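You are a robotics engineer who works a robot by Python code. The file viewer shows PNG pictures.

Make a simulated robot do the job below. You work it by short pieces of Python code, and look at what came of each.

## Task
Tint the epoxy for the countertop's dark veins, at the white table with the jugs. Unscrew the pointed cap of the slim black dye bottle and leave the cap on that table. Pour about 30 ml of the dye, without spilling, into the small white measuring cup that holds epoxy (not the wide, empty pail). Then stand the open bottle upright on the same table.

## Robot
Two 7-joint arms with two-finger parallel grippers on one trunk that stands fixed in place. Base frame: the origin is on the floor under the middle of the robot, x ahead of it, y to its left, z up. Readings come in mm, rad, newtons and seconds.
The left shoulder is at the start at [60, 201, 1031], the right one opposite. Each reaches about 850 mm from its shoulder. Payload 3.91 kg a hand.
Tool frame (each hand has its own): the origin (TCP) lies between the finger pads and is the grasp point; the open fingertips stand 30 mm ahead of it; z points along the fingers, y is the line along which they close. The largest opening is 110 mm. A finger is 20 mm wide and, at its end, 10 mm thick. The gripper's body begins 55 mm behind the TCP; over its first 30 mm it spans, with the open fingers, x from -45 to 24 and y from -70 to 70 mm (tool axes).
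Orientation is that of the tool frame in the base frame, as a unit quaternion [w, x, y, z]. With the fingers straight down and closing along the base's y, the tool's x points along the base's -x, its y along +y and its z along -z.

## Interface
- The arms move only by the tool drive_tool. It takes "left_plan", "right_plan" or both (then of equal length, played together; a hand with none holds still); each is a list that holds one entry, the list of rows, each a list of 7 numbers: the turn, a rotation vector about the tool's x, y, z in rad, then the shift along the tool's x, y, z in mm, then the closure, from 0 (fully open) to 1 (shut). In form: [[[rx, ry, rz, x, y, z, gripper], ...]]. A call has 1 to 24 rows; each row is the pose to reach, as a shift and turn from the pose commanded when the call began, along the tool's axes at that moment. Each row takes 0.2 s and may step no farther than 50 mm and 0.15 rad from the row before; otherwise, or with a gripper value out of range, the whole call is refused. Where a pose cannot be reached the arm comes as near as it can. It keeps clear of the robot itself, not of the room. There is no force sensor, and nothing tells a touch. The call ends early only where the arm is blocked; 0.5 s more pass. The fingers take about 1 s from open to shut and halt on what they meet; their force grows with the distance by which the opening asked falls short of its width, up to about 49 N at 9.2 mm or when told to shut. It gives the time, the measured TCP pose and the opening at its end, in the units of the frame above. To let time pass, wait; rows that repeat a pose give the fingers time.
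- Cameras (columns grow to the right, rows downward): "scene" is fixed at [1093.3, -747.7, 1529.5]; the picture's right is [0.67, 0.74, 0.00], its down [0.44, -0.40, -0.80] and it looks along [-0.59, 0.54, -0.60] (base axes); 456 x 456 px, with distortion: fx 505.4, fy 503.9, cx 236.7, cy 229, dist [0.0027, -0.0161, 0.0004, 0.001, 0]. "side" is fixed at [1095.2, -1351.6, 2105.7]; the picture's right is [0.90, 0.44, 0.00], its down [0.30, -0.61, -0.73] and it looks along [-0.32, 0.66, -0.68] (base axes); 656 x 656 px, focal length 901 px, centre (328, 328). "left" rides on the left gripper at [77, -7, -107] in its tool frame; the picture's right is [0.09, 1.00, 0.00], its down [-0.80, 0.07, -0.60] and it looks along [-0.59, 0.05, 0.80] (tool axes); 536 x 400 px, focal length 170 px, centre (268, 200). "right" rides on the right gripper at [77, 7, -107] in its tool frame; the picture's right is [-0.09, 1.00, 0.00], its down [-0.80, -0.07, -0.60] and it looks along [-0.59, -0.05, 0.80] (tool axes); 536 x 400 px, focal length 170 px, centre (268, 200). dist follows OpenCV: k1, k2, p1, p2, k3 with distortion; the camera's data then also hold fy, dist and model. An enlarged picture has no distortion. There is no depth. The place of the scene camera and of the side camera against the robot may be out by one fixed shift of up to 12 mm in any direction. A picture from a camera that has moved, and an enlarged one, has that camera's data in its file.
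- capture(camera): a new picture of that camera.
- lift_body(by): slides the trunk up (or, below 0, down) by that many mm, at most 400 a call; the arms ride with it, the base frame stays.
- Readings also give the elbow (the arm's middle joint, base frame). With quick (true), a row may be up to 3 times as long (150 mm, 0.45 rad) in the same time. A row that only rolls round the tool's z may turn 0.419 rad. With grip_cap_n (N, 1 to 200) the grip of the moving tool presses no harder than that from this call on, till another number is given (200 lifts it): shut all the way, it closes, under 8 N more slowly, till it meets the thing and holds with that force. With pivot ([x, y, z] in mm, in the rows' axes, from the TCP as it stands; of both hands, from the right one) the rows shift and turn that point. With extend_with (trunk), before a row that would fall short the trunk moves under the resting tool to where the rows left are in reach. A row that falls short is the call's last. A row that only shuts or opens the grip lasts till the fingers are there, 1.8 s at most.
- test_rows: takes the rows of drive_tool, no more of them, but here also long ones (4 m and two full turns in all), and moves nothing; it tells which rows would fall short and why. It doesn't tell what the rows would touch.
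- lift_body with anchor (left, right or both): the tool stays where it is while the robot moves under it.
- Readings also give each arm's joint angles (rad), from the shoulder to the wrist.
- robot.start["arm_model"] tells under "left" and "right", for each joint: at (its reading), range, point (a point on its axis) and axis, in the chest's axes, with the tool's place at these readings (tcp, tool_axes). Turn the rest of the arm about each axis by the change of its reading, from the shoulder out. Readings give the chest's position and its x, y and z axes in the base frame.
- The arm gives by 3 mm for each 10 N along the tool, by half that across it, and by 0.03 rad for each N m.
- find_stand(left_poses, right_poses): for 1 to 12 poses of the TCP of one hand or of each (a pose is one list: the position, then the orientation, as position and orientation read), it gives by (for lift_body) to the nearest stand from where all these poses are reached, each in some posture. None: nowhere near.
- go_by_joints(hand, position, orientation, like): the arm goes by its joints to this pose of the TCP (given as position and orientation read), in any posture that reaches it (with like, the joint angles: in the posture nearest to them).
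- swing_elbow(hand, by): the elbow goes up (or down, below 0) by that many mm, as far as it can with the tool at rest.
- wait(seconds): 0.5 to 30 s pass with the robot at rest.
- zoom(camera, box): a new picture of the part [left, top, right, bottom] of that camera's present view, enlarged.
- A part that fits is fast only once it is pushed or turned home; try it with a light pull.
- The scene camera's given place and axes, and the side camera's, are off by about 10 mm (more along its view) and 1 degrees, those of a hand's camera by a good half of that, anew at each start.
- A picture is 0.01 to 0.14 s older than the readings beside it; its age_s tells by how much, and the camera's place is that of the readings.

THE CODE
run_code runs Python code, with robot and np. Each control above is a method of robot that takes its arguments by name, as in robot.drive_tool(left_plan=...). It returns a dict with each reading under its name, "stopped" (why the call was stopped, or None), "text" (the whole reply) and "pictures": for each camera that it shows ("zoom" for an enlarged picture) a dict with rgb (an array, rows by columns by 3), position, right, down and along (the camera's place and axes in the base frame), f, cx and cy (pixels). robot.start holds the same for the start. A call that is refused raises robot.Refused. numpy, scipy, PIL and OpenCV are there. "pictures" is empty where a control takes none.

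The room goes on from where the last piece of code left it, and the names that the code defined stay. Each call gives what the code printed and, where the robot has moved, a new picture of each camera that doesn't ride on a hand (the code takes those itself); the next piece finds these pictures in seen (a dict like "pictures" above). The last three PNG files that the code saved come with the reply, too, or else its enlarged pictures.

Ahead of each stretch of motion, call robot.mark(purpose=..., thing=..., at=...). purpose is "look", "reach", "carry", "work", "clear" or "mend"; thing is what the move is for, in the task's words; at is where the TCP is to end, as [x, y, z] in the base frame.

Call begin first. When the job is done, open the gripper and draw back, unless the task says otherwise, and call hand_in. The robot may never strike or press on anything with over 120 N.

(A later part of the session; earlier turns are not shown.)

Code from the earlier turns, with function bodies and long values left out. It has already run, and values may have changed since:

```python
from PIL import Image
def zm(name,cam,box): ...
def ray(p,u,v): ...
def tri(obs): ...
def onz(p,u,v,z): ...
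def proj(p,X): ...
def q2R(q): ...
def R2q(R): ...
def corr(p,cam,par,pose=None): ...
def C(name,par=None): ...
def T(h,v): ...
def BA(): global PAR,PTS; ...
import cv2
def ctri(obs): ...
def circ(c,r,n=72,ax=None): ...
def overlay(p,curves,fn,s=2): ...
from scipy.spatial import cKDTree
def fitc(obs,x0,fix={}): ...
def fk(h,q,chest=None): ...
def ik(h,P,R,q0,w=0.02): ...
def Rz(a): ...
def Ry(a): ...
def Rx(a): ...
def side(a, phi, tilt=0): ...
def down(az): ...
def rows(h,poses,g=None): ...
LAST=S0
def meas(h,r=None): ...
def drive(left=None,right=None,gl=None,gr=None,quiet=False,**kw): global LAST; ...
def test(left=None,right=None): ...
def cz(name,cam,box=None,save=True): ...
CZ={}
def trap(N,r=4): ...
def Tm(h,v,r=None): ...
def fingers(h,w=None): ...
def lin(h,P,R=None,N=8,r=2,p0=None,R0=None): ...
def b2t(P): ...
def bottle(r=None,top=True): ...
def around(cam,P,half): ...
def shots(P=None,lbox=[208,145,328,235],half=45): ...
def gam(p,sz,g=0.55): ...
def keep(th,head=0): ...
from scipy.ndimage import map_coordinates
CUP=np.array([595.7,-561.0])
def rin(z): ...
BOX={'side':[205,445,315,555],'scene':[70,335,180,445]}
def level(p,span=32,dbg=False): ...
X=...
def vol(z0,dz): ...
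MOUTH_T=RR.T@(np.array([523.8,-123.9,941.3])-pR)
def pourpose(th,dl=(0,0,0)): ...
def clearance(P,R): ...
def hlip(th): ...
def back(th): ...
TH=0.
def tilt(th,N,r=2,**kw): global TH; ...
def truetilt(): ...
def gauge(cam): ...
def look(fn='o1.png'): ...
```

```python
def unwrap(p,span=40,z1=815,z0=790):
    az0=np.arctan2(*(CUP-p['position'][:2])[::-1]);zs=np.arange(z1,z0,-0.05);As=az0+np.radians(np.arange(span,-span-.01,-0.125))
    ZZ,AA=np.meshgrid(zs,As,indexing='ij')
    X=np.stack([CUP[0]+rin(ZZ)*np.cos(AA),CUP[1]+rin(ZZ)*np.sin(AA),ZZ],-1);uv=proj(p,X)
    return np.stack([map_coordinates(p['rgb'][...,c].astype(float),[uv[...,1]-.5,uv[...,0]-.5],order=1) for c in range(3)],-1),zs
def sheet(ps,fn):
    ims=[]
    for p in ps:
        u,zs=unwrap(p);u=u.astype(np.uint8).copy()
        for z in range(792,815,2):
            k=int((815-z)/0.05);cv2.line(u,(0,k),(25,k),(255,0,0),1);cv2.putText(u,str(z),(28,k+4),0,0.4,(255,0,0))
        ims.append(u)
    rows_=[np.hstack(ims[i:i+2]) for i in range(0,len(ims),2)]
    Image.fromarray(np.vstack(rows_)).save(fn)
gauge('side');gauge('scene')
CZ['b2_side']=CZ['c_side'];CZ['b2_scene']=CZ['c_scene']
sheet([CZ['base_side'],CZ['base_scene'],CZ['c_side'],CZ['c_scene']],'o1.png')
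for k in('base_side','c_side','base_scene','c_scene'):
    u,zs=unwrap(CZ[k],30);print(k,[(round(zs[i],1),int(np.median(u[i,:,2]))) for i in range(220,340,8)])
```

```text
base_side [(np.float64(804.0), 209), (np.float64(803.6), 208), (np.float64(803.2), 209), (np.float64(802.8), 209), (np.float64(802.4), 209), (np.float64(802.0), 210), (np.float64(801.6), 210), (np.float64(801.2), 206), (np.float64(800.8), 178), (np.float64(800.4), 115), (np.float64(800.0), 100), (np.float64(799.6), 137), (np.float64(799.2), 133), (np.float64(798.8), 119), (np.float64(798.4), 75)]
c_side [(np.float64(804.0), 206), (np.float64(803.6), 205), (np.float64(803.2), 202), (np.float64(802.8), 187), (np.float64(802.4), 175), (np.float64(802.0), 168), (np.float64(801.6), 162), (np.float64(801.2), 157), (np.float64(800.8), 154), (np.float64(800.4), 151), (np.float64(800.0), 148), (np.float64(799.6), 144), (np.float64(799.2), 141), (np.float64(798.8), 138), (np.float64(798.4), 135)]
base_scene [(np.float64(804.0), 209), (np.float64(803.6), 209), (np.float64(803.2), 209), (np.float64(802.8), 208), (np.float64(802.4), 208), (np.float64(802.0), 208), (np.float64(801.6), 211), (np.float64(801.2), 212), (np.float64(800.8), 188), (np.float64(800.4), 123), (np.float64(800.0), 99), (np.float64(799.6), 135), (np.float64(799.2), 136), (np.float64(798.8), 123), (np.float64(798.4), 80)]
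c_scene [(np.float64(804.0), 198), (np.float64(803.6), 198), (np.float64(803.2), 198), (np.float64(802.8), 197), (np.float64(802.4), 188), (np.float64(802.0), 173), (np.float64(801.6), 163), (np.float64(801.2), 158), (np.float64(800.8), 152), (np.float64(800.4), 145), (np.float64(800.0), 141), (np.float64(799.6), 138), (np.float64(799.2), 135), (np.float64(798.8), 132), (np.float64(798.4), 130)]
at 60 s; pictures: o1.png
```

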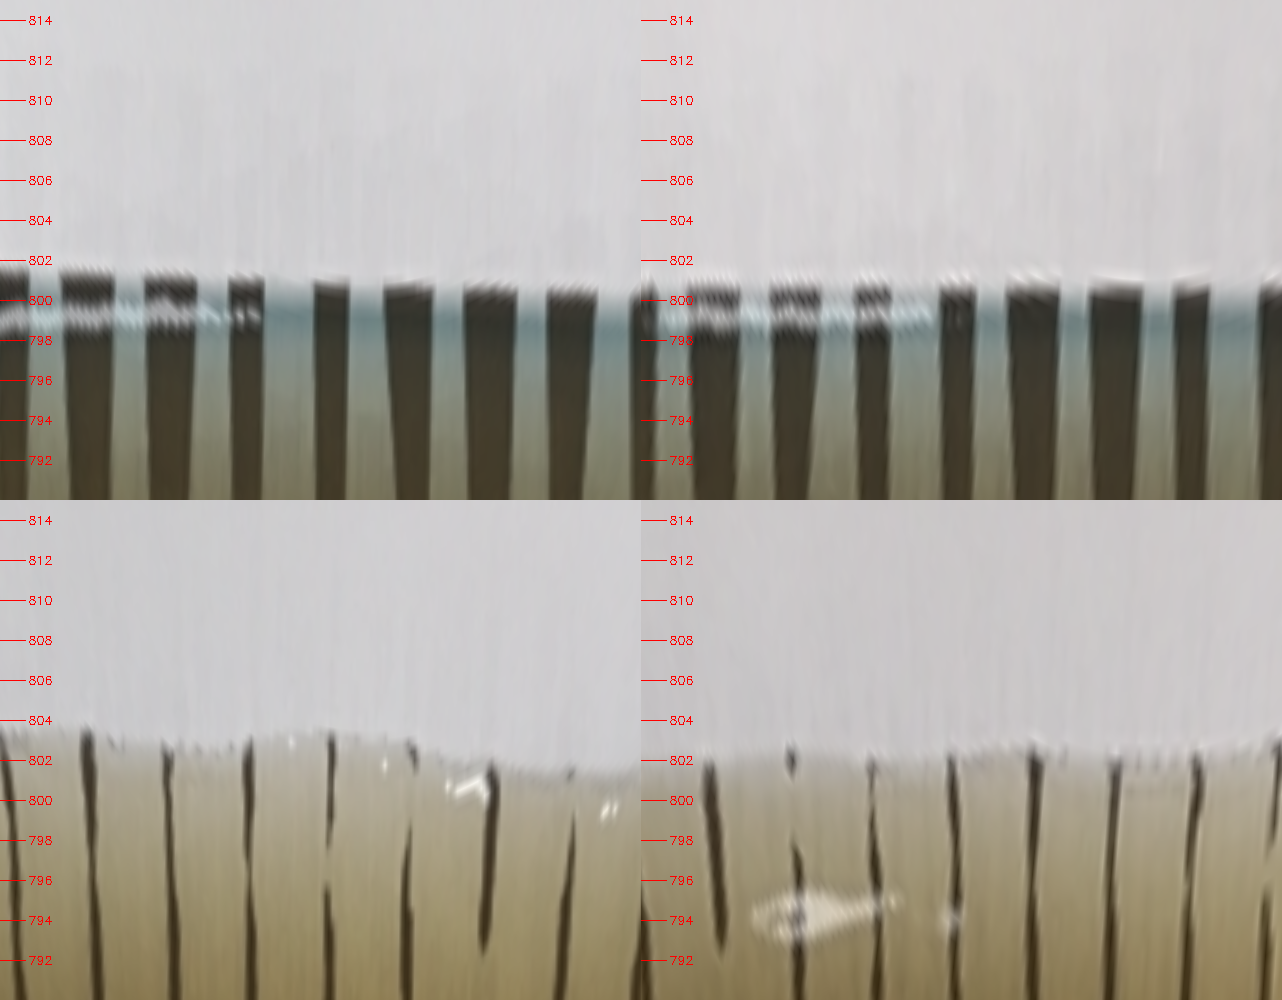

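```python
from scipy.ndimage import gaussian_filter1d
GRID={}
def edge(p,cam):
    if cam not in GRID:
        az0=np.arctan2(*(CUP-p['position'][:2])[::-1]);zs=np.arange(820,796,-0.1);As=az0+np.radians(np.arange(38,-38.01,-1))
        ZZ,AA=np.meshgrid(zs,As,indexing='ij');GRID[cam]=(proj(p,np.stack([CUP[0]+rin(ZZ)*np.cos(AA),CUP[1]+rin(ZZ)*np.sin(AA),ZZ],-1)),zs)
    uv,zs=GRID[cam];I=map_coordinates(p['rgb'][...,2].astype(float),[uv[...,1]-.5,uv[...,0]-.5],order=1);I=gaussian_filter1d(I,1.5,axis=0)
    out=[]
    for j in range(I.shape[1]):
        c=I[:,j];top=np.median(c[:30])
        if top<150: out.append(np.nan);continue
        k=np.argmax(c<top-20)
        if k<12: out.append(np.nan);continue
        g=-np.gradient(c);k2=k-8+np.argmax(g[k-8:k+9]);out.append(zs[k2])
    return np.array(out)
E0={cam:edge(CZ['b2_'+cam],cam) for cam in BOX}
for cam in BOX:print(cam,np.nanmedian(E0[cam]),np.nanmean(E0[cam]),np.nanmedian(edge(CZ['base_'+cam],cam)))
def stream(p):
    g=p['rgb'][135:235,240:420].mean(2);return int((g<110).sum())
def g2(cam):
    p=cz('c_'+cam,cam,BOX[cam],False);e=edge(p,cam);dz=np.nanmedian(e)-np.nanmedian(E0[cam]);return round(float(vol(801,dz)),1)
def look(fn='o1.png'):
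    m=Tm('right',MOUTH_T)
    g=(g2('side'),g2('scene'));a=cz('m1','side',around('side',m,14),False)
    im=Image.new('RGB',(1312,1312));im.paste(gam(a,(656,656)),(0,0))
    u1=unwrap(CZ['c_side'])[0];u2=unwrap(CZ['c_scene'])[0];im.paste(Image.fromarray(np.vstack([u1[50:378],u2[50:378]]).astype(np.uint8)),(656,0))
    im.paste(Image.fromarray(CZ['c_side']['rgb']),(0,656));im.paste(Image.fromarray(CZ['c_scene']['rgb']).resize((656,656)),(656,656));im.save(fn);print('tilt',round(truetilt(),2),'ml',g,'stream',stream(CZ['c_side']))
for th in(83,84,85):
    r=tilt(th,2,1,quiet=True);v=g2('side');s=stream(CZ['c_side']);print(th,r['clock'],round(truetilt(),2),v,s)
    if s>20 or v>5:break
look()
```

```text
side 802.6999999999961 802.5714285714246 800.6999999999956
scene 802.0999999999959 802.1402597402557 800.4999999999956
83 64.0 82.76 -1.6 0
84 64.9 84.03 -1.6 0
85 65.9 84.88 -3.2 53
tilt 84.88 ml (-4.9, -2.2) stream 64
at 66 s; pictures: scene, side, o1.png
```

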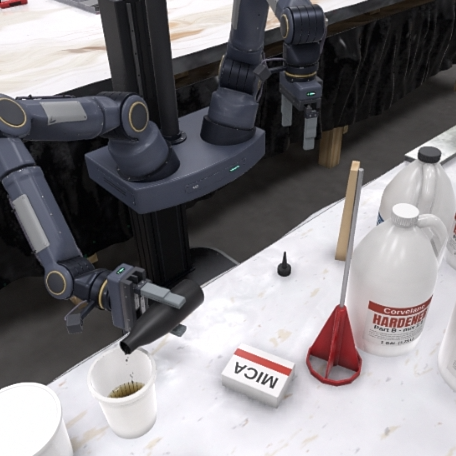

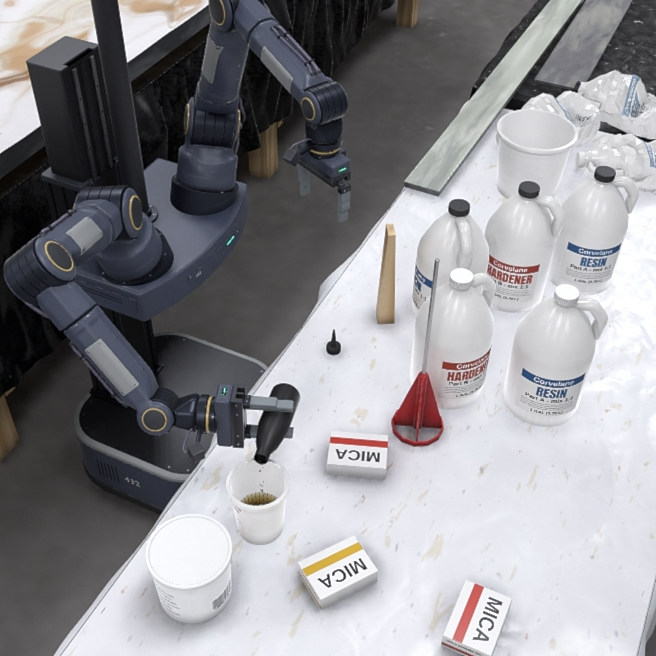

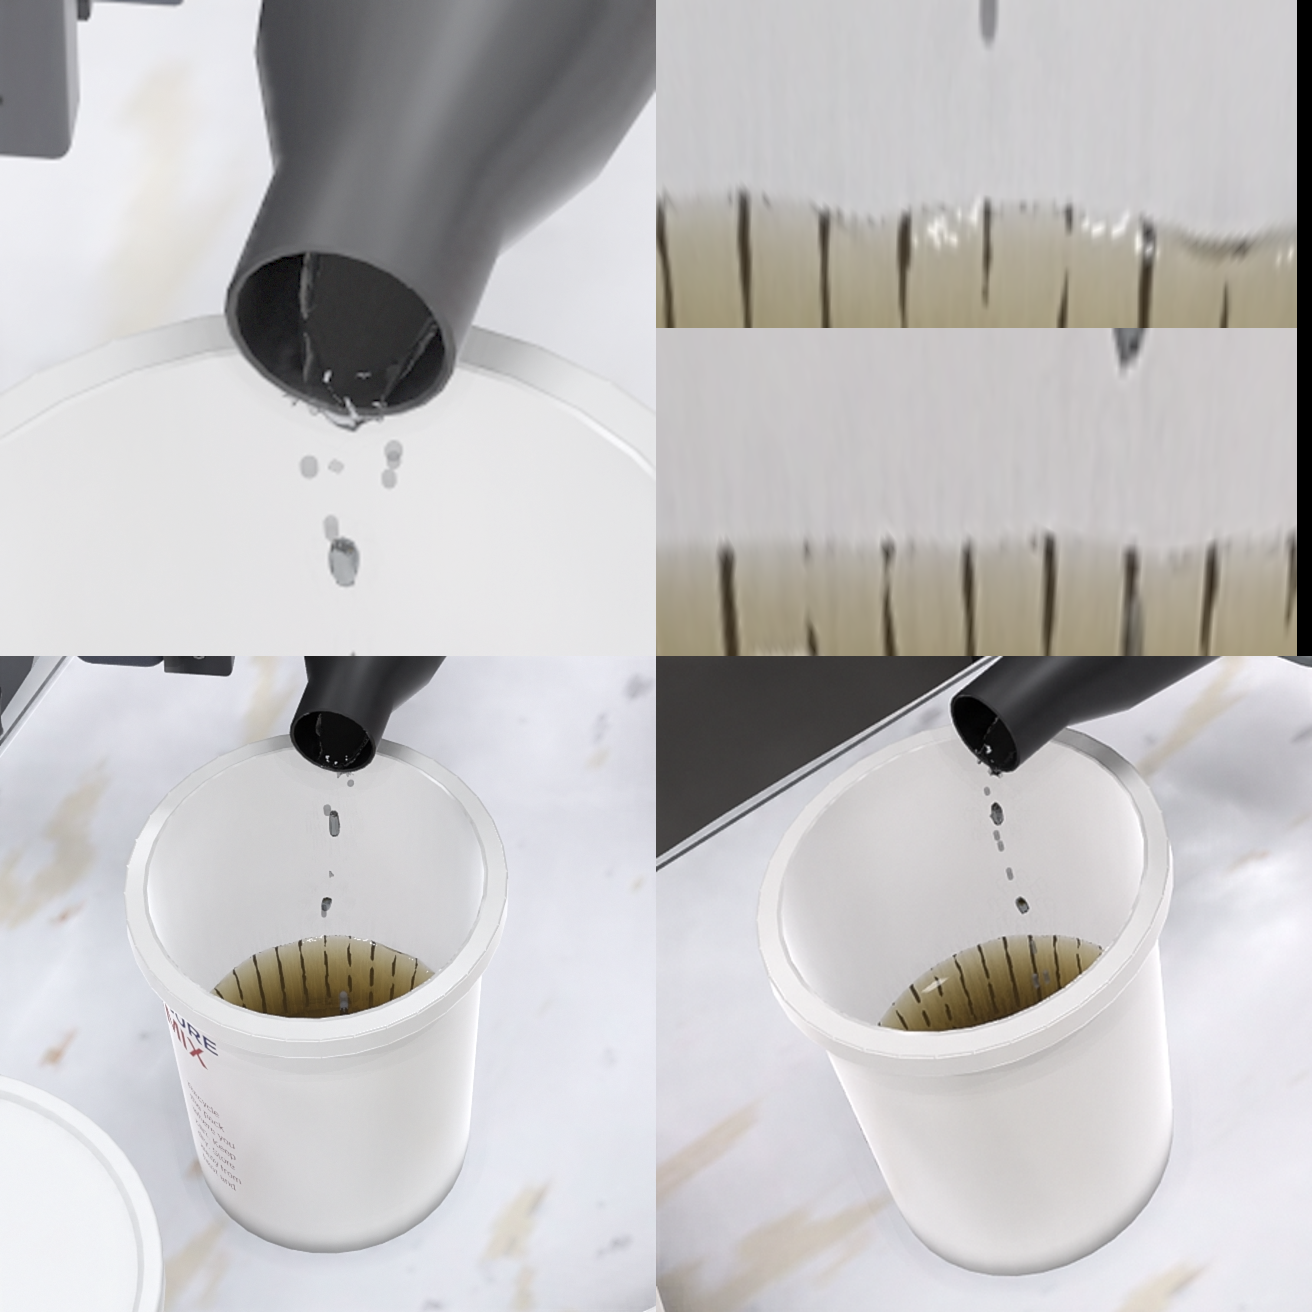

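```python
LOG=[]
def rec():
    a=g2('side');b=g2('scene');s=stream(CZ['c_side']);LOG.append((LAST['clock'],TH,a,b,s,CZ['c_side'],CZ['c_scene']));print(LAST['clock'],round(truetilt(),2),a,b,s);return (a+b)/2
rec()
r=tilt(86.5,3,1,quiet=True)
for i in range(5):
    v=rec()
    if v>23:
        r=tilt(78,3,1,quiet=True);print('tipped back');break
    LAST=robot.wait(seconds=0.7)
look()
Image.fromarray(np.vstack([np.hstack([l[5]['rgb'][40:400,170:480] for l in LOG[i:i+3]]+[np.zeros((360,310,3),np.uint8)]*(3-len(LOG[i:i+3]))) for i in range(0,len(LOG),3)])).save('o2.png')
```

```text
65.9 84.88 -0.5 3.8 9
71.6 86.83 -5.4 1.1 280
72.7 86.55 3.3 6.0 70
73.7 86.55 5.4 10.3 85
74.7 86.55 6.5 12.0 111
75.7 86.55 5.4 11.4 51
tilt 86.55 ml (10.9, 13.6) stream 45
at 77 s; pictures: scene, side, o1.png, o2.png
```

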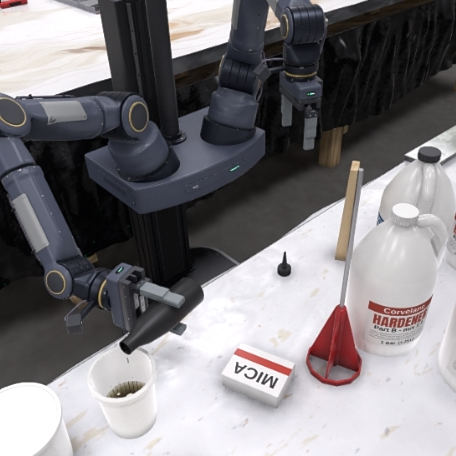

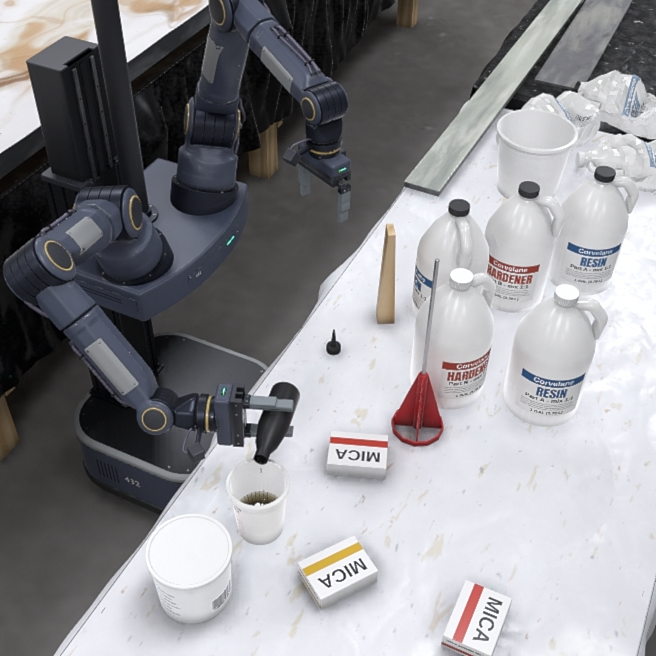

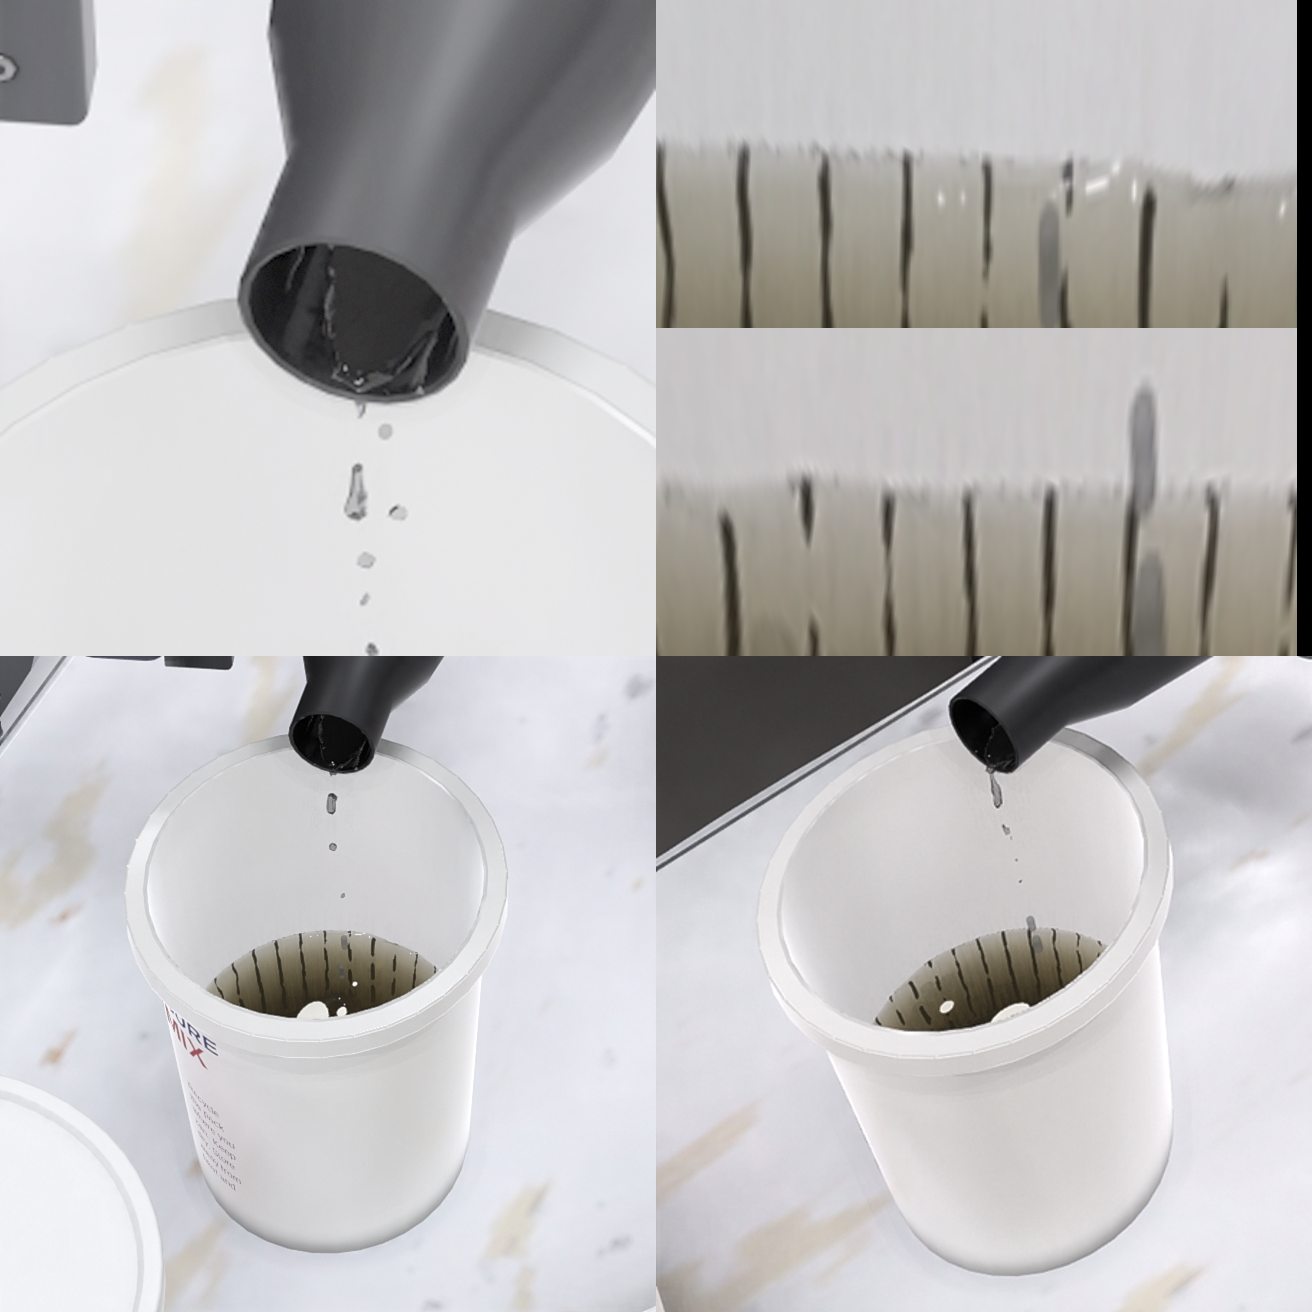

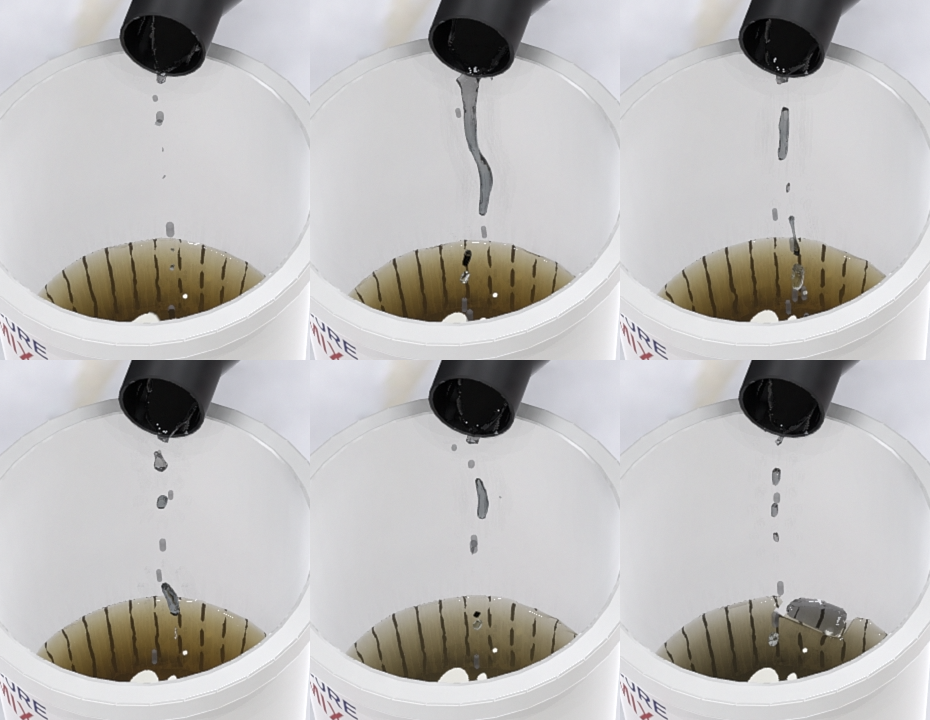

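```python
LOG=[]
v=rec()
r=tilt(87.4,3,1,quiet=True)
vs=[]
for i in range(7):
    v=rec();vs.append(v)
    if v>=24.5 or (len(vs)>1 and (vs[-1]+vs[-2])/2>=23.5):break
    LAST=robot.wait(seconds=0.5)
r=tilt(70,5,2)
rec()
look()
Image.fromarray(np.vstack([np.hstack([l[5]['rgb'][40:400,170:480] for l in LOG[i:i+3]]+[np.zeros((360,310,3),np.uint8)]*(3-len(LOG[i:i+3]))) for i in range(0,len(LOG),3)])).save('o2.png')
```

```text
76.8 86.55 10.9 16.9 7
82.3 87.12 11.4 16.9 7
83.1 87.23 15.8 19.1 84
83.9 87.12 18.0 19.6 85
84.8 87.23 18.0 20.2 52
85.6 87.23 18.5 20.2 10
86.5 87.23 18.0 22.4 0
87.3 87.23 19.1 22.9 0
right t 89.7 pos [ 574.7 -453.1  906.5] err [2.  0.8 3.9] [-0.01 -0.2   0.18] w 52.2 q [1.176, 0.916, 0.559, 1.52, 1.438, 0.845, 1.674]
89.7 70.05 18.0 22.9 0
tilt 70.05 ml (18.0, 24.0) stream 0
at 91 s; pictures: scene, side, o1.png, o2.png
```

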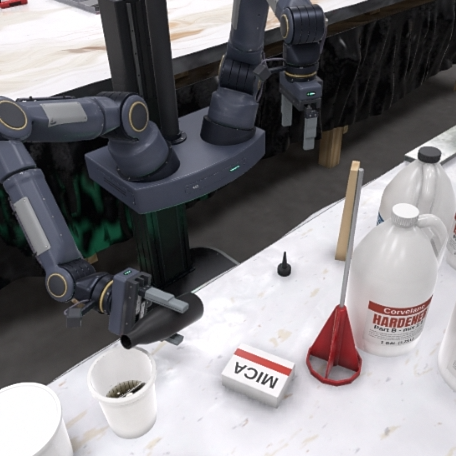

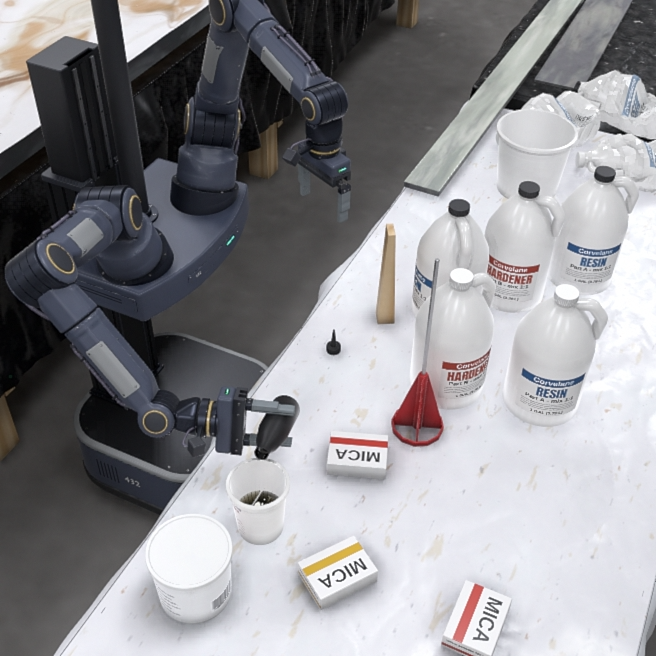

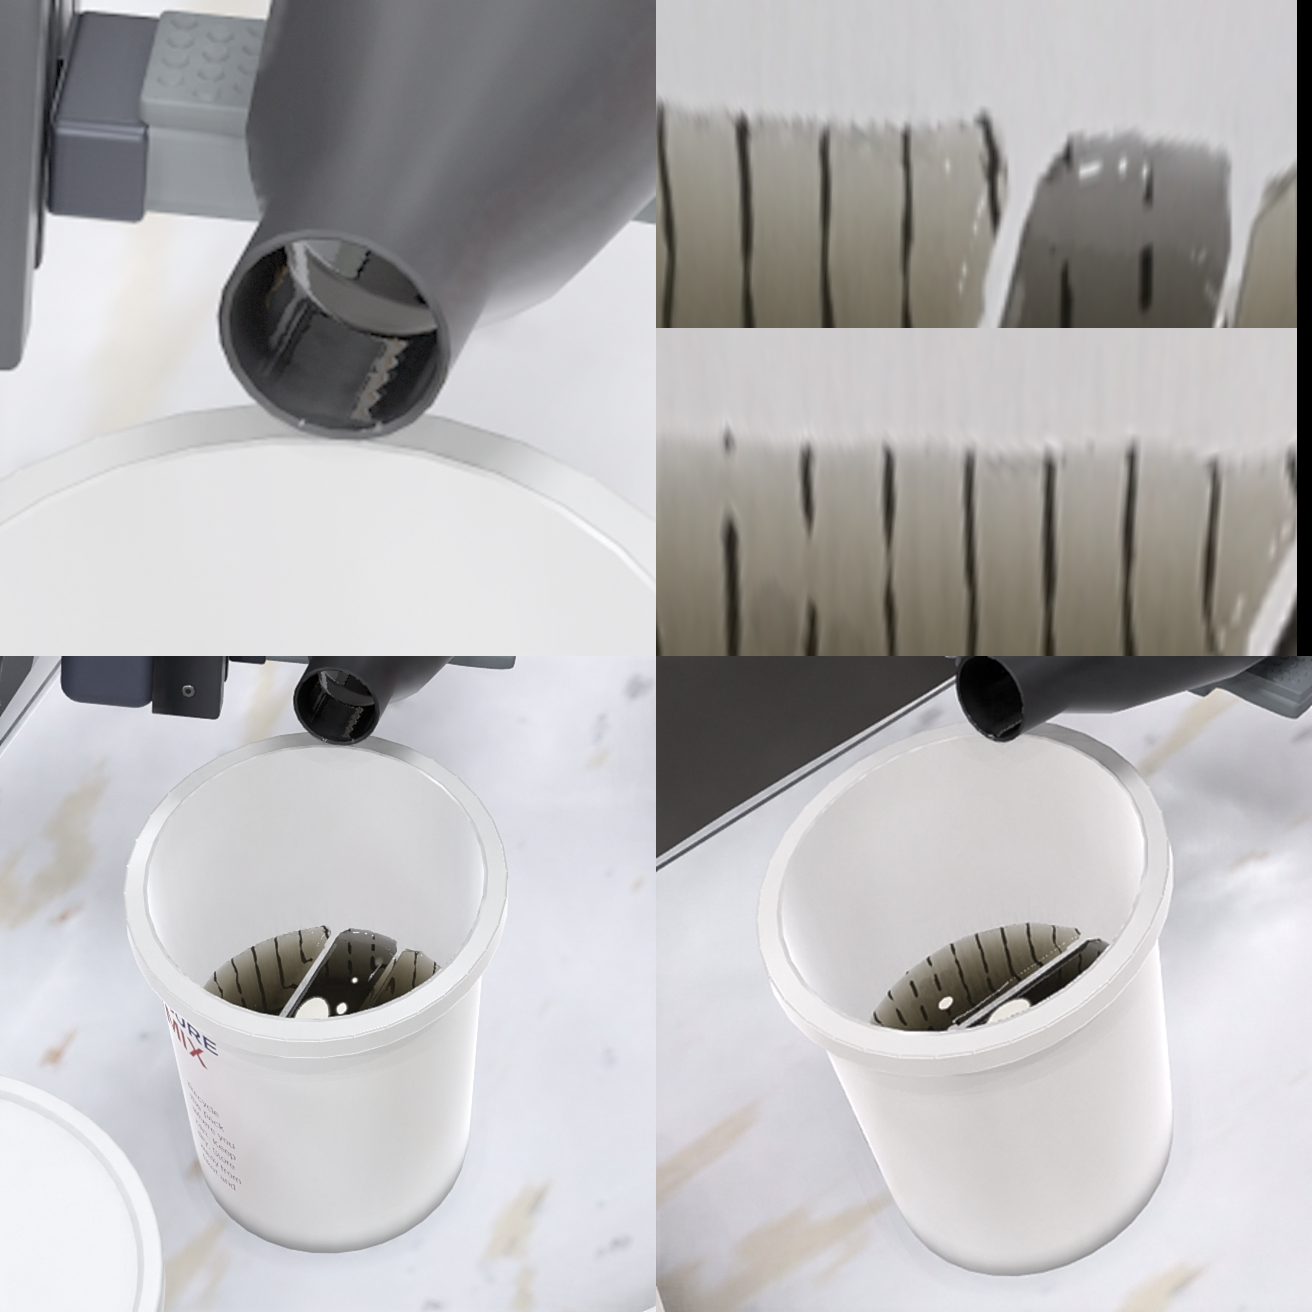

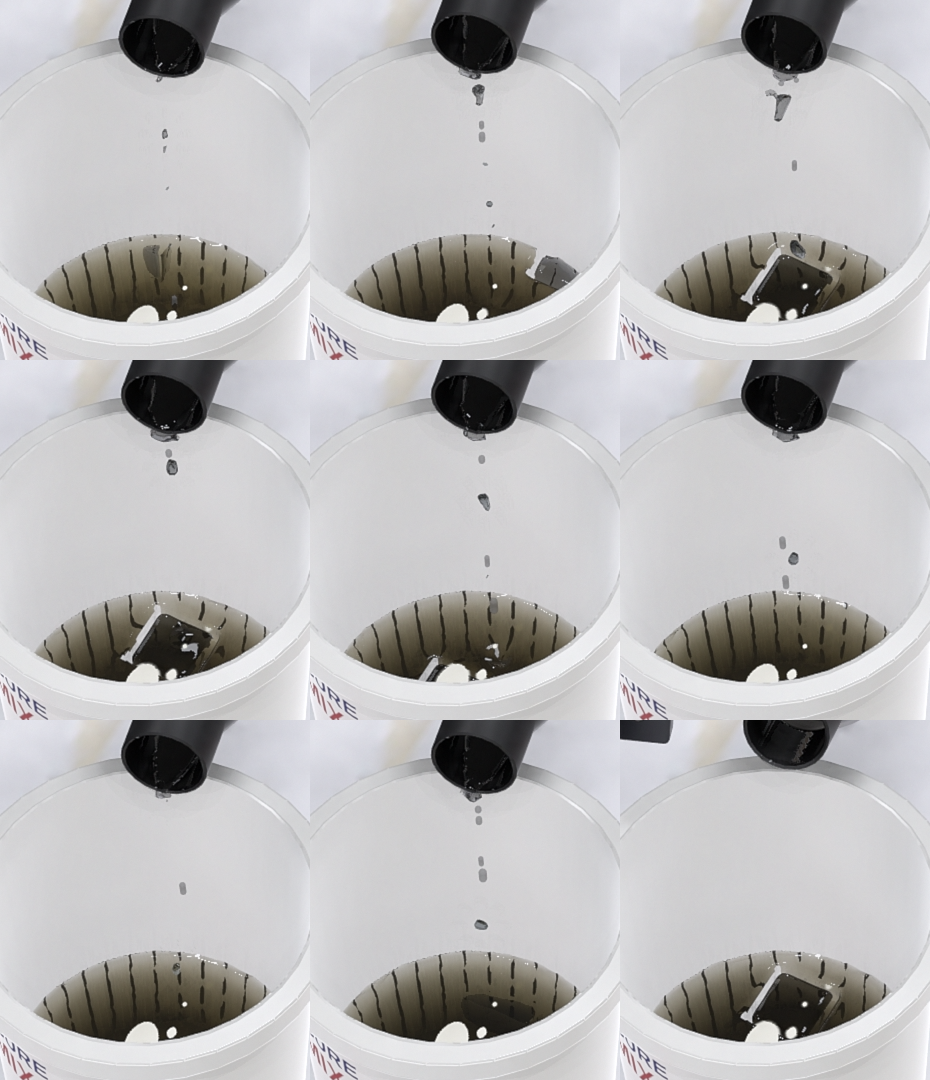

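```python
LAST=robot.wait(seconds=4);print(LAST['right_width'],LAST['right_position'])
look()
print('old gauge',gauge('side'),gauge('scene'))
for cam in BOX:print(cam,np.nanmedian(edge(CZ['c_'+cam],cam)))
p=cz('s1','side',[195,375,335,515],False);overlay(p,bottle(top=False)+[circ(Tm('right',MOUTH_T),1)],'o2.png',1.5)
```

```text
52.2 [574.6, -453.0, 906.7]
tilt 70.05 ml (19.6, 24.6) stream 0
old gauge (6.0, 65) (12.5, 65)
side 806.2999999999969
scene 806.4999999999969
at 95 s; pictures: scene, side, o1.png, o2.png
```

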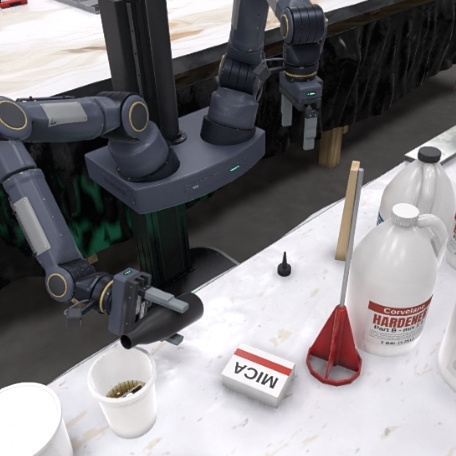

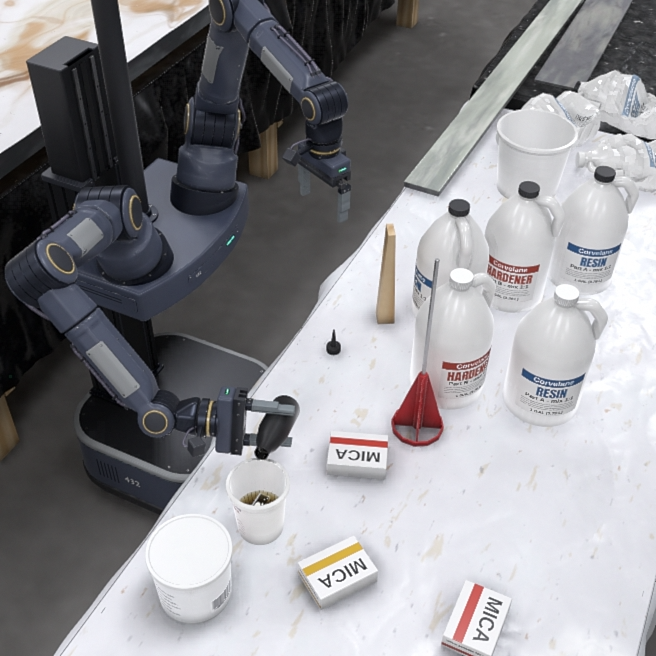

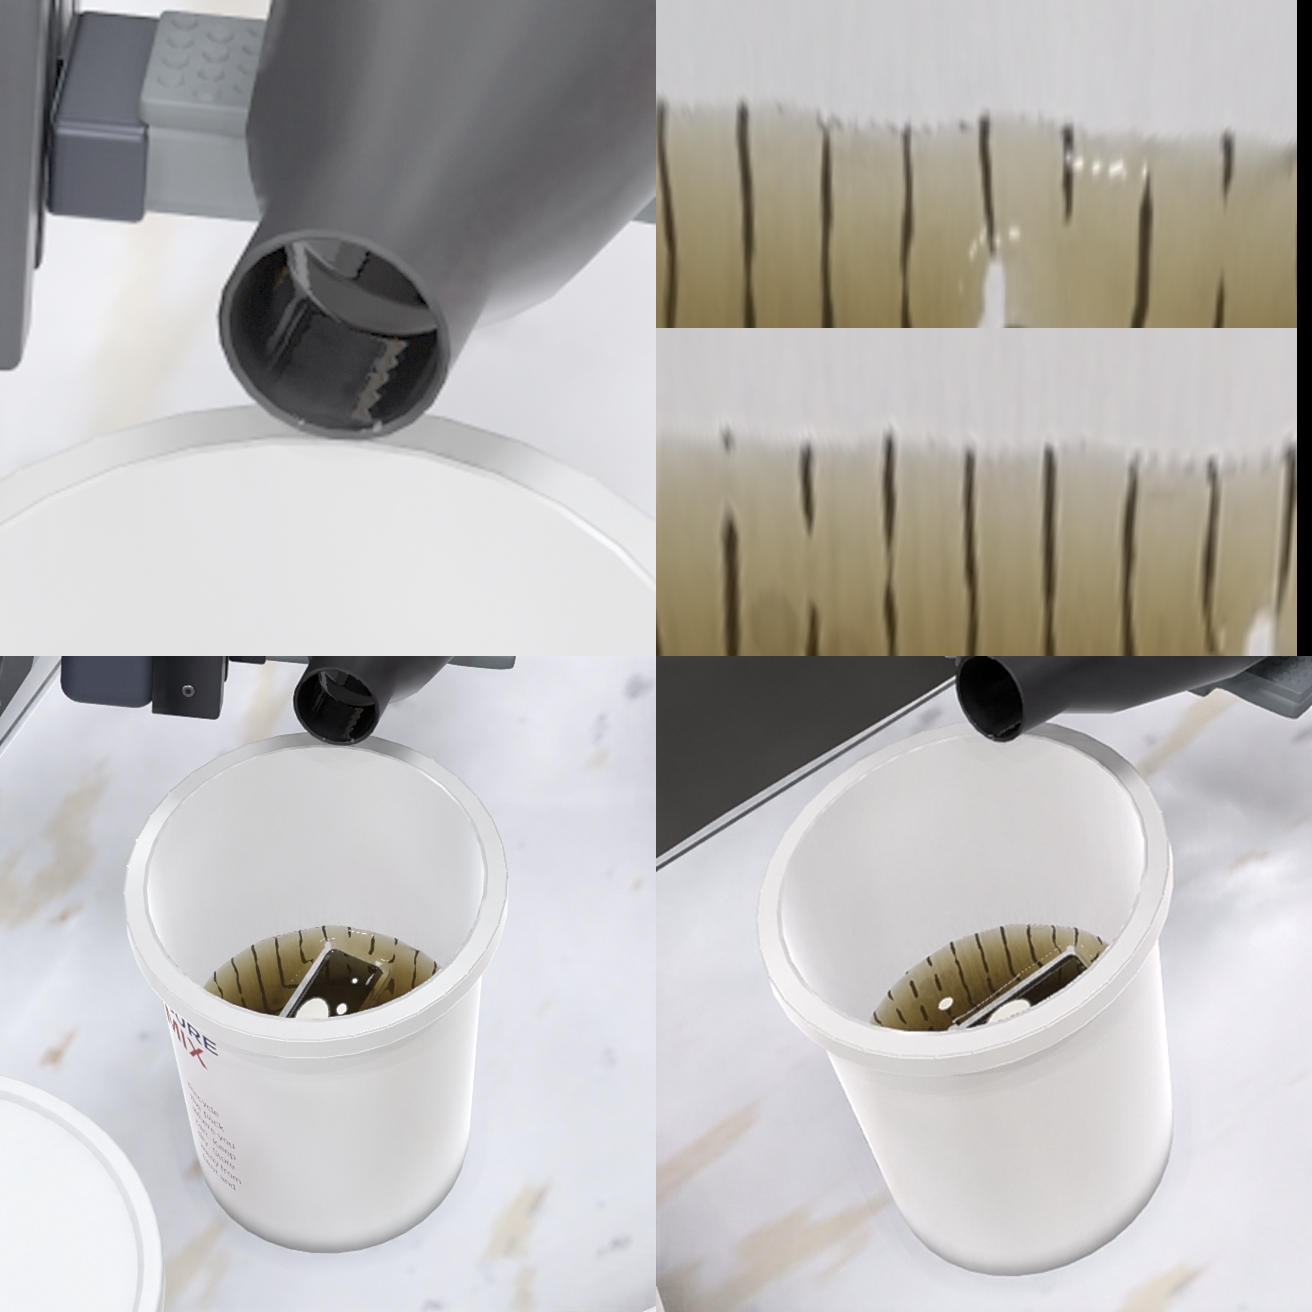

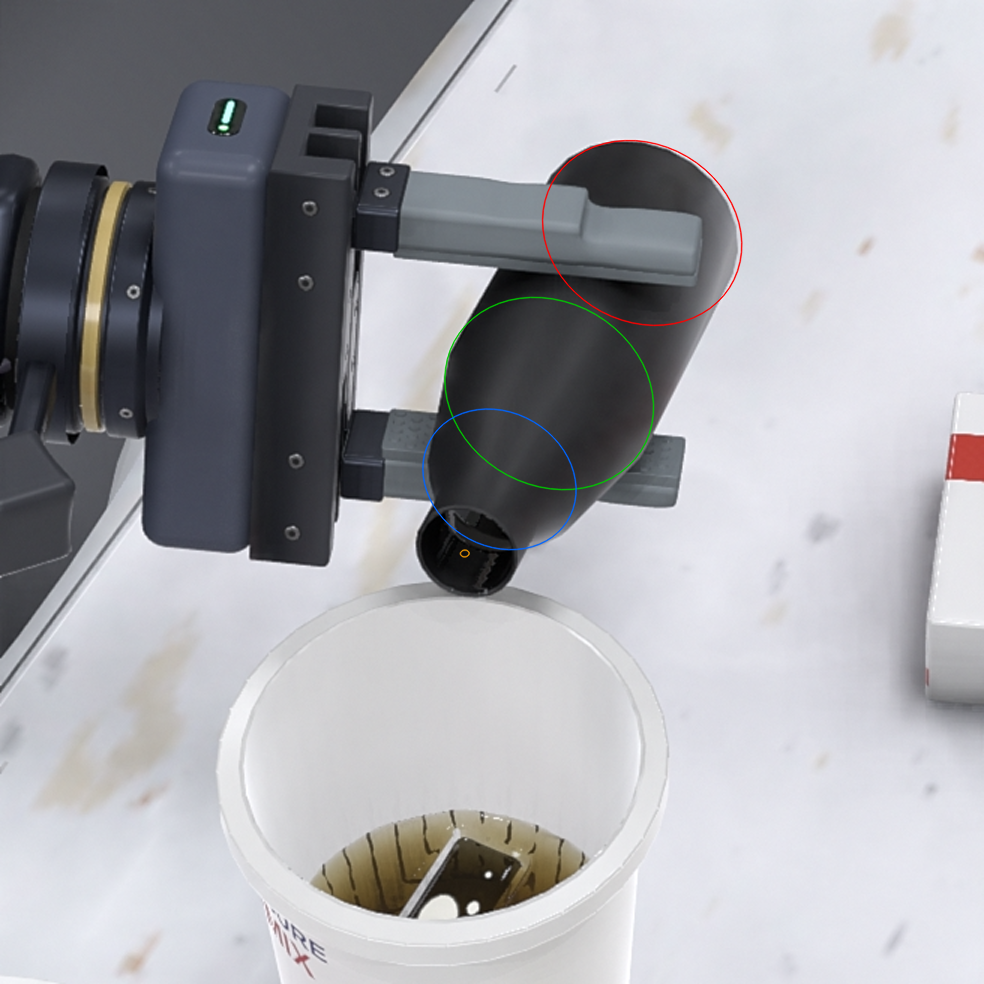

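```python
import os,glob
fs=sorted(glob.glob('*_zoom.png'),key=lambda f:int(f.split('_')[0]));print(len(fs),fs[-70:])
from scipy import ndimage as ni
def blobs(rgb,box,thr=200):
    x0,y0,x1,y1=box;g=rgb[y0:y1,x0:x1].astype(float);m=(g.mean(2)>thr)&(g[...,0]-g[...,2]>3);lab,n=ni.label(m);out=[]
    for i in range(1,n+1):
        yy,xx=np.nonzero(lab==i)
        if len(xx)>=8:out.append((round(float(xx.mean()+x0+.5),1),round(float(yy.mean()+y0+.5),1),len(xx)))
    return out
for l in LOG+[(95,70,0,0,0,CZ['c_side'],CZ['c_scene'])]:
    print(l[0],blobs(l[5]['rgb'],(290,310,375,360)),blobs(l[6]['rgb'],(185,225,280,258)))
a=cz('k1','side',[238,480,282,512],False);b=cz('k2','scene',[103,372,151,404],False)
gam(a,(a['rgb'].shape[1]*3//2,a['rgb'].shape[0]*3//2),0.8).save('o1.png');gam(b,(b['rgb'].shape[1]*2,b['rgb'].shape[0]*2),0.8).save('o2.png')
c=cz('k3','right',[380,0,536,130],False);gam(c,(c['rgb'].shape[1]*2,c['rgb'].shape[0]*2),0.8).save('o3.png')
```

```text
0 []
76.8 [(354.9, 328.1, 11), (314.8, 354.2, 312), (342.0, 355.4, 59)] [(202.2, 243.9, 51), (246.4, 247.7, 145), (277.5, 255.8, 24)]
82.3 [(354.9, 326.1, 13), (314.4, 353.4, 365), (342.2, 354.3, 75)] [(201.7, 242.8, 49), (246.3, 247.3, 189), (276.7, 255.9, 31)]
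83.1 [(355.0, 326.2, 14), (314.7, 353.2, 385), (341.6, 354.8, 76)] [(201.7, 242.8, 49), (247.0, 246.8, 195), (276.5, 256.0, 30)]
83.9 [(355.0, 326.0, 12), (314.6, 353.3, 377), (341.7, 354.8, 73)] [(201.7, 242.8, 49), (246.7, 247.1, 194), (276.8, 256.3, 24)]
84.8 [(355.0, 326.2, 14), (314.5, 353.3, 376), (341.7, 354.7, 72)] [(201.7, 242.8, 49), (246.6, 247.1, 193), (277.3, 255.4, 28)]
85.6 [(354.9, 326.1, 13), (314.4, 353.4, 365), (341.8, 354.5, 67)] [(201.7, 242.8, 49), (246.7, 247.0, 192), (276.2, 256.5, 24)]
86.5 [(354.9, 324.1, 13), (314.0, 352.5, 429), (341.7, 352.6, 70)] [(201.5, 241.2, 48), (246.0, 246.5, 233), (276.8, 256.4, 23)]
87.3 [(354.9, 324.1, 13), (314.0, 352.5, 429), (341.7, 352.7, 71)] [(201.5, 241.1, 49), (246.1, 246.4, 230), (276.8, 256.1, 25)]
89.7 [(354.9, 324.1, 13), (314.2, 352.3, 446), (341.5, 353.0, 79)] [(201.4, 241.1, 50), (246.3, 246.2, 243), (276.8, 256.2, 25)]
95 [(354.7, 324.9, 13), (314.1, 352.8, 411), (341.7, 353.1, 72)] [(201.5, 241.6, 49), (245.6, 246.8, 230), (276.7, 256.3, 25)]
at 95 s; pictures: o1.png, o2.png, o3.png
```

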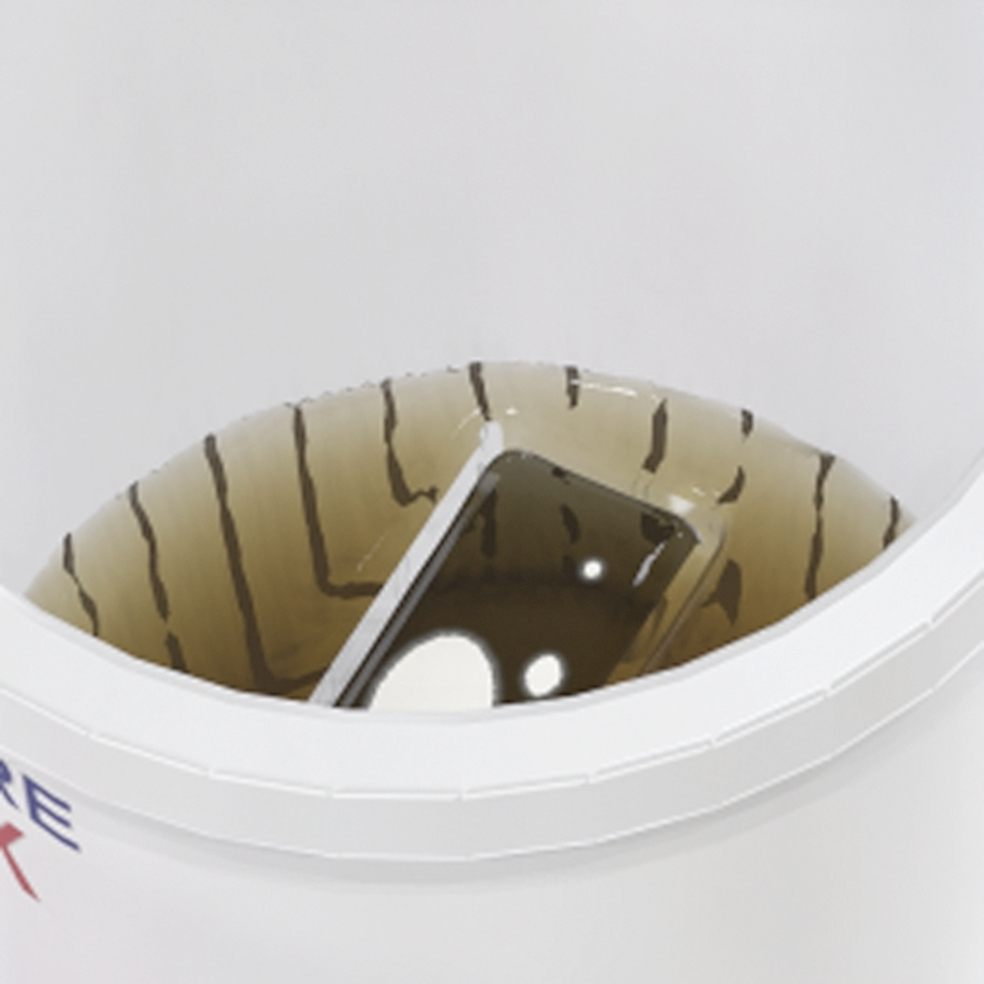

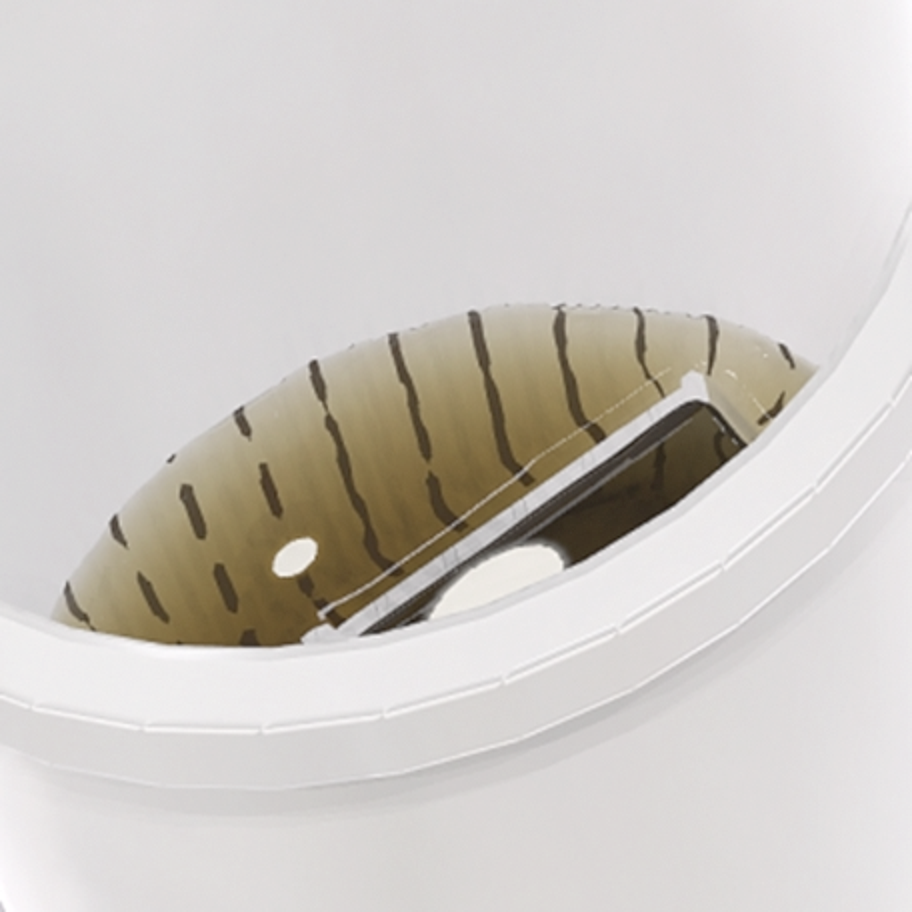

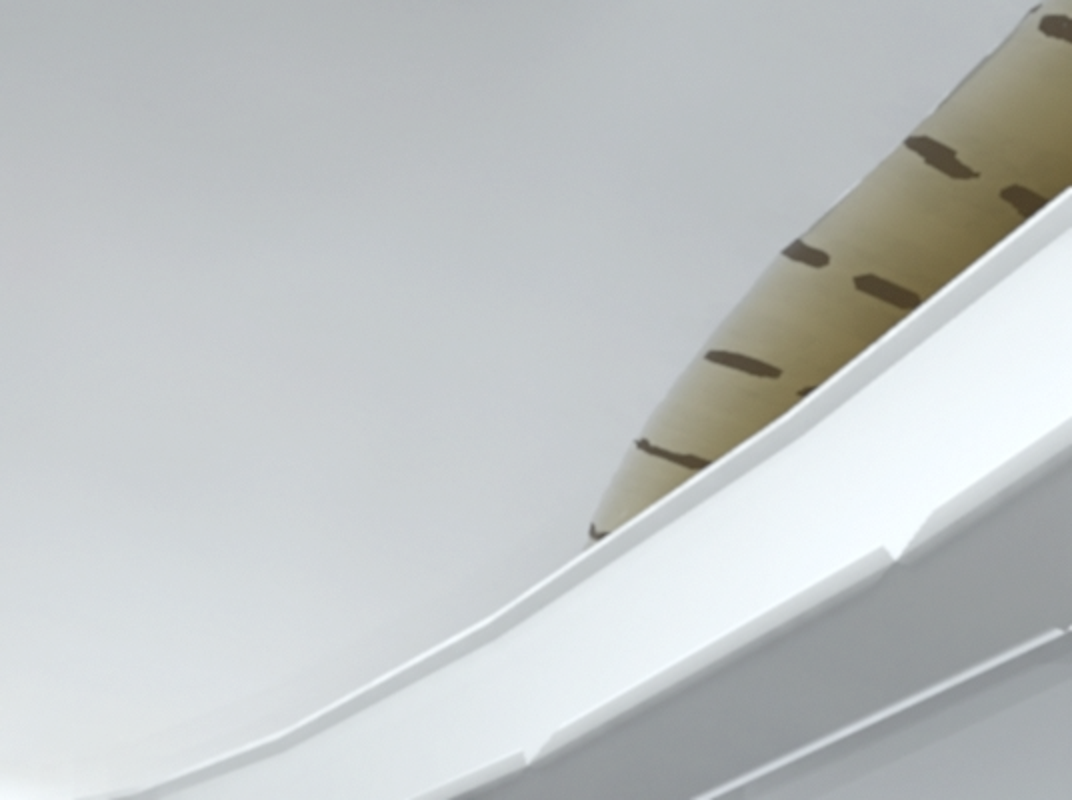

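```python
def contour(p,seed,vmax_fn):
    g=p['rgb'].astype(float);m=((g.mean(2)>170)&(g[...,0]-g[...,2]>4)).astype(np.uint8);lab,n=ni.label(m);mm=(lab==lab[seed[1],seed[0]]).astype(np.uint8)
    c=max(cv2.findContours(mm,cv2.RETR_EXTERNAL,cv2.CHAIN_APPROX_NONE)[0],key=len)[:,0].astype(float)+.5
    return c[c[:,1]<vmax_fn(c[:,0])]
a,b=CZ['k1'],CZ['k2'];print(a['rgb'].shape,b['rgb'].shape)
ca=contour(a,(int(440/1.5),int(675/1.5)),lambda u:700/1.5+0*u)
cb=contour(b,(250,287),lambda u:(625-(u*2-430)*(625-578)/(570-430))/2-3)
print(len(ca),len(cb))
import matplotlib;matplotlib.use('Agg');import matplotlib.pyplot as plt
def onzz(p,uv,z):
    d=p['along']+np.outer((uv[:,0]-p['cx'])/p['f'],p['right'])+np.outer((uv[:,1]-p['cy'])/p['f'],p['down']);return (p['position']+d*((z-p['position'][2])/d[:,2])[:,None])[:,:2]
fig,ax=plt.subplots(2,3,figsize=(13,9))
for x,z in zip(ax.flat,(803,805,806,807,808,810)):
    A1=onzz(a,ca,z);B1=onzz(b,cb,z);x.plot(*A1.T,'r.');x.plot(*B1.T,'b.');x.set_aspect('equal');x.set_title(z)
plt.savefig('o1.png',dpi=80)
for z in np.arange(801,812,0.5):
    A1=onzz(a,ca,z);B1=onzz(b,cb,z);dd=np.sort(cKDTree(B1).query(A1)[0]);print(z,round(float(dd[:int(len(dd)*.6)].mean()),2),end='; ')
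p=CZ['c_side'];X=onz(p,354.7,324.9,806.5);print(X,proj(p,X)-proj(p,X-[0,0,1]))
```

```text
(656, 656, 3) (456, 456, 3)
114 97
Traceback (most recent call last):
  File "code46", line 9, in <module>
    import matplotlib;matplotlib.use('Agg');import matplotlib.pyplot as plt
    ^^^^^^^^^^^^^^^^^
ModuleNotFoundError: No module named 'matplotlib'
at 95 s; pictures: none, as the robot has not moved
```

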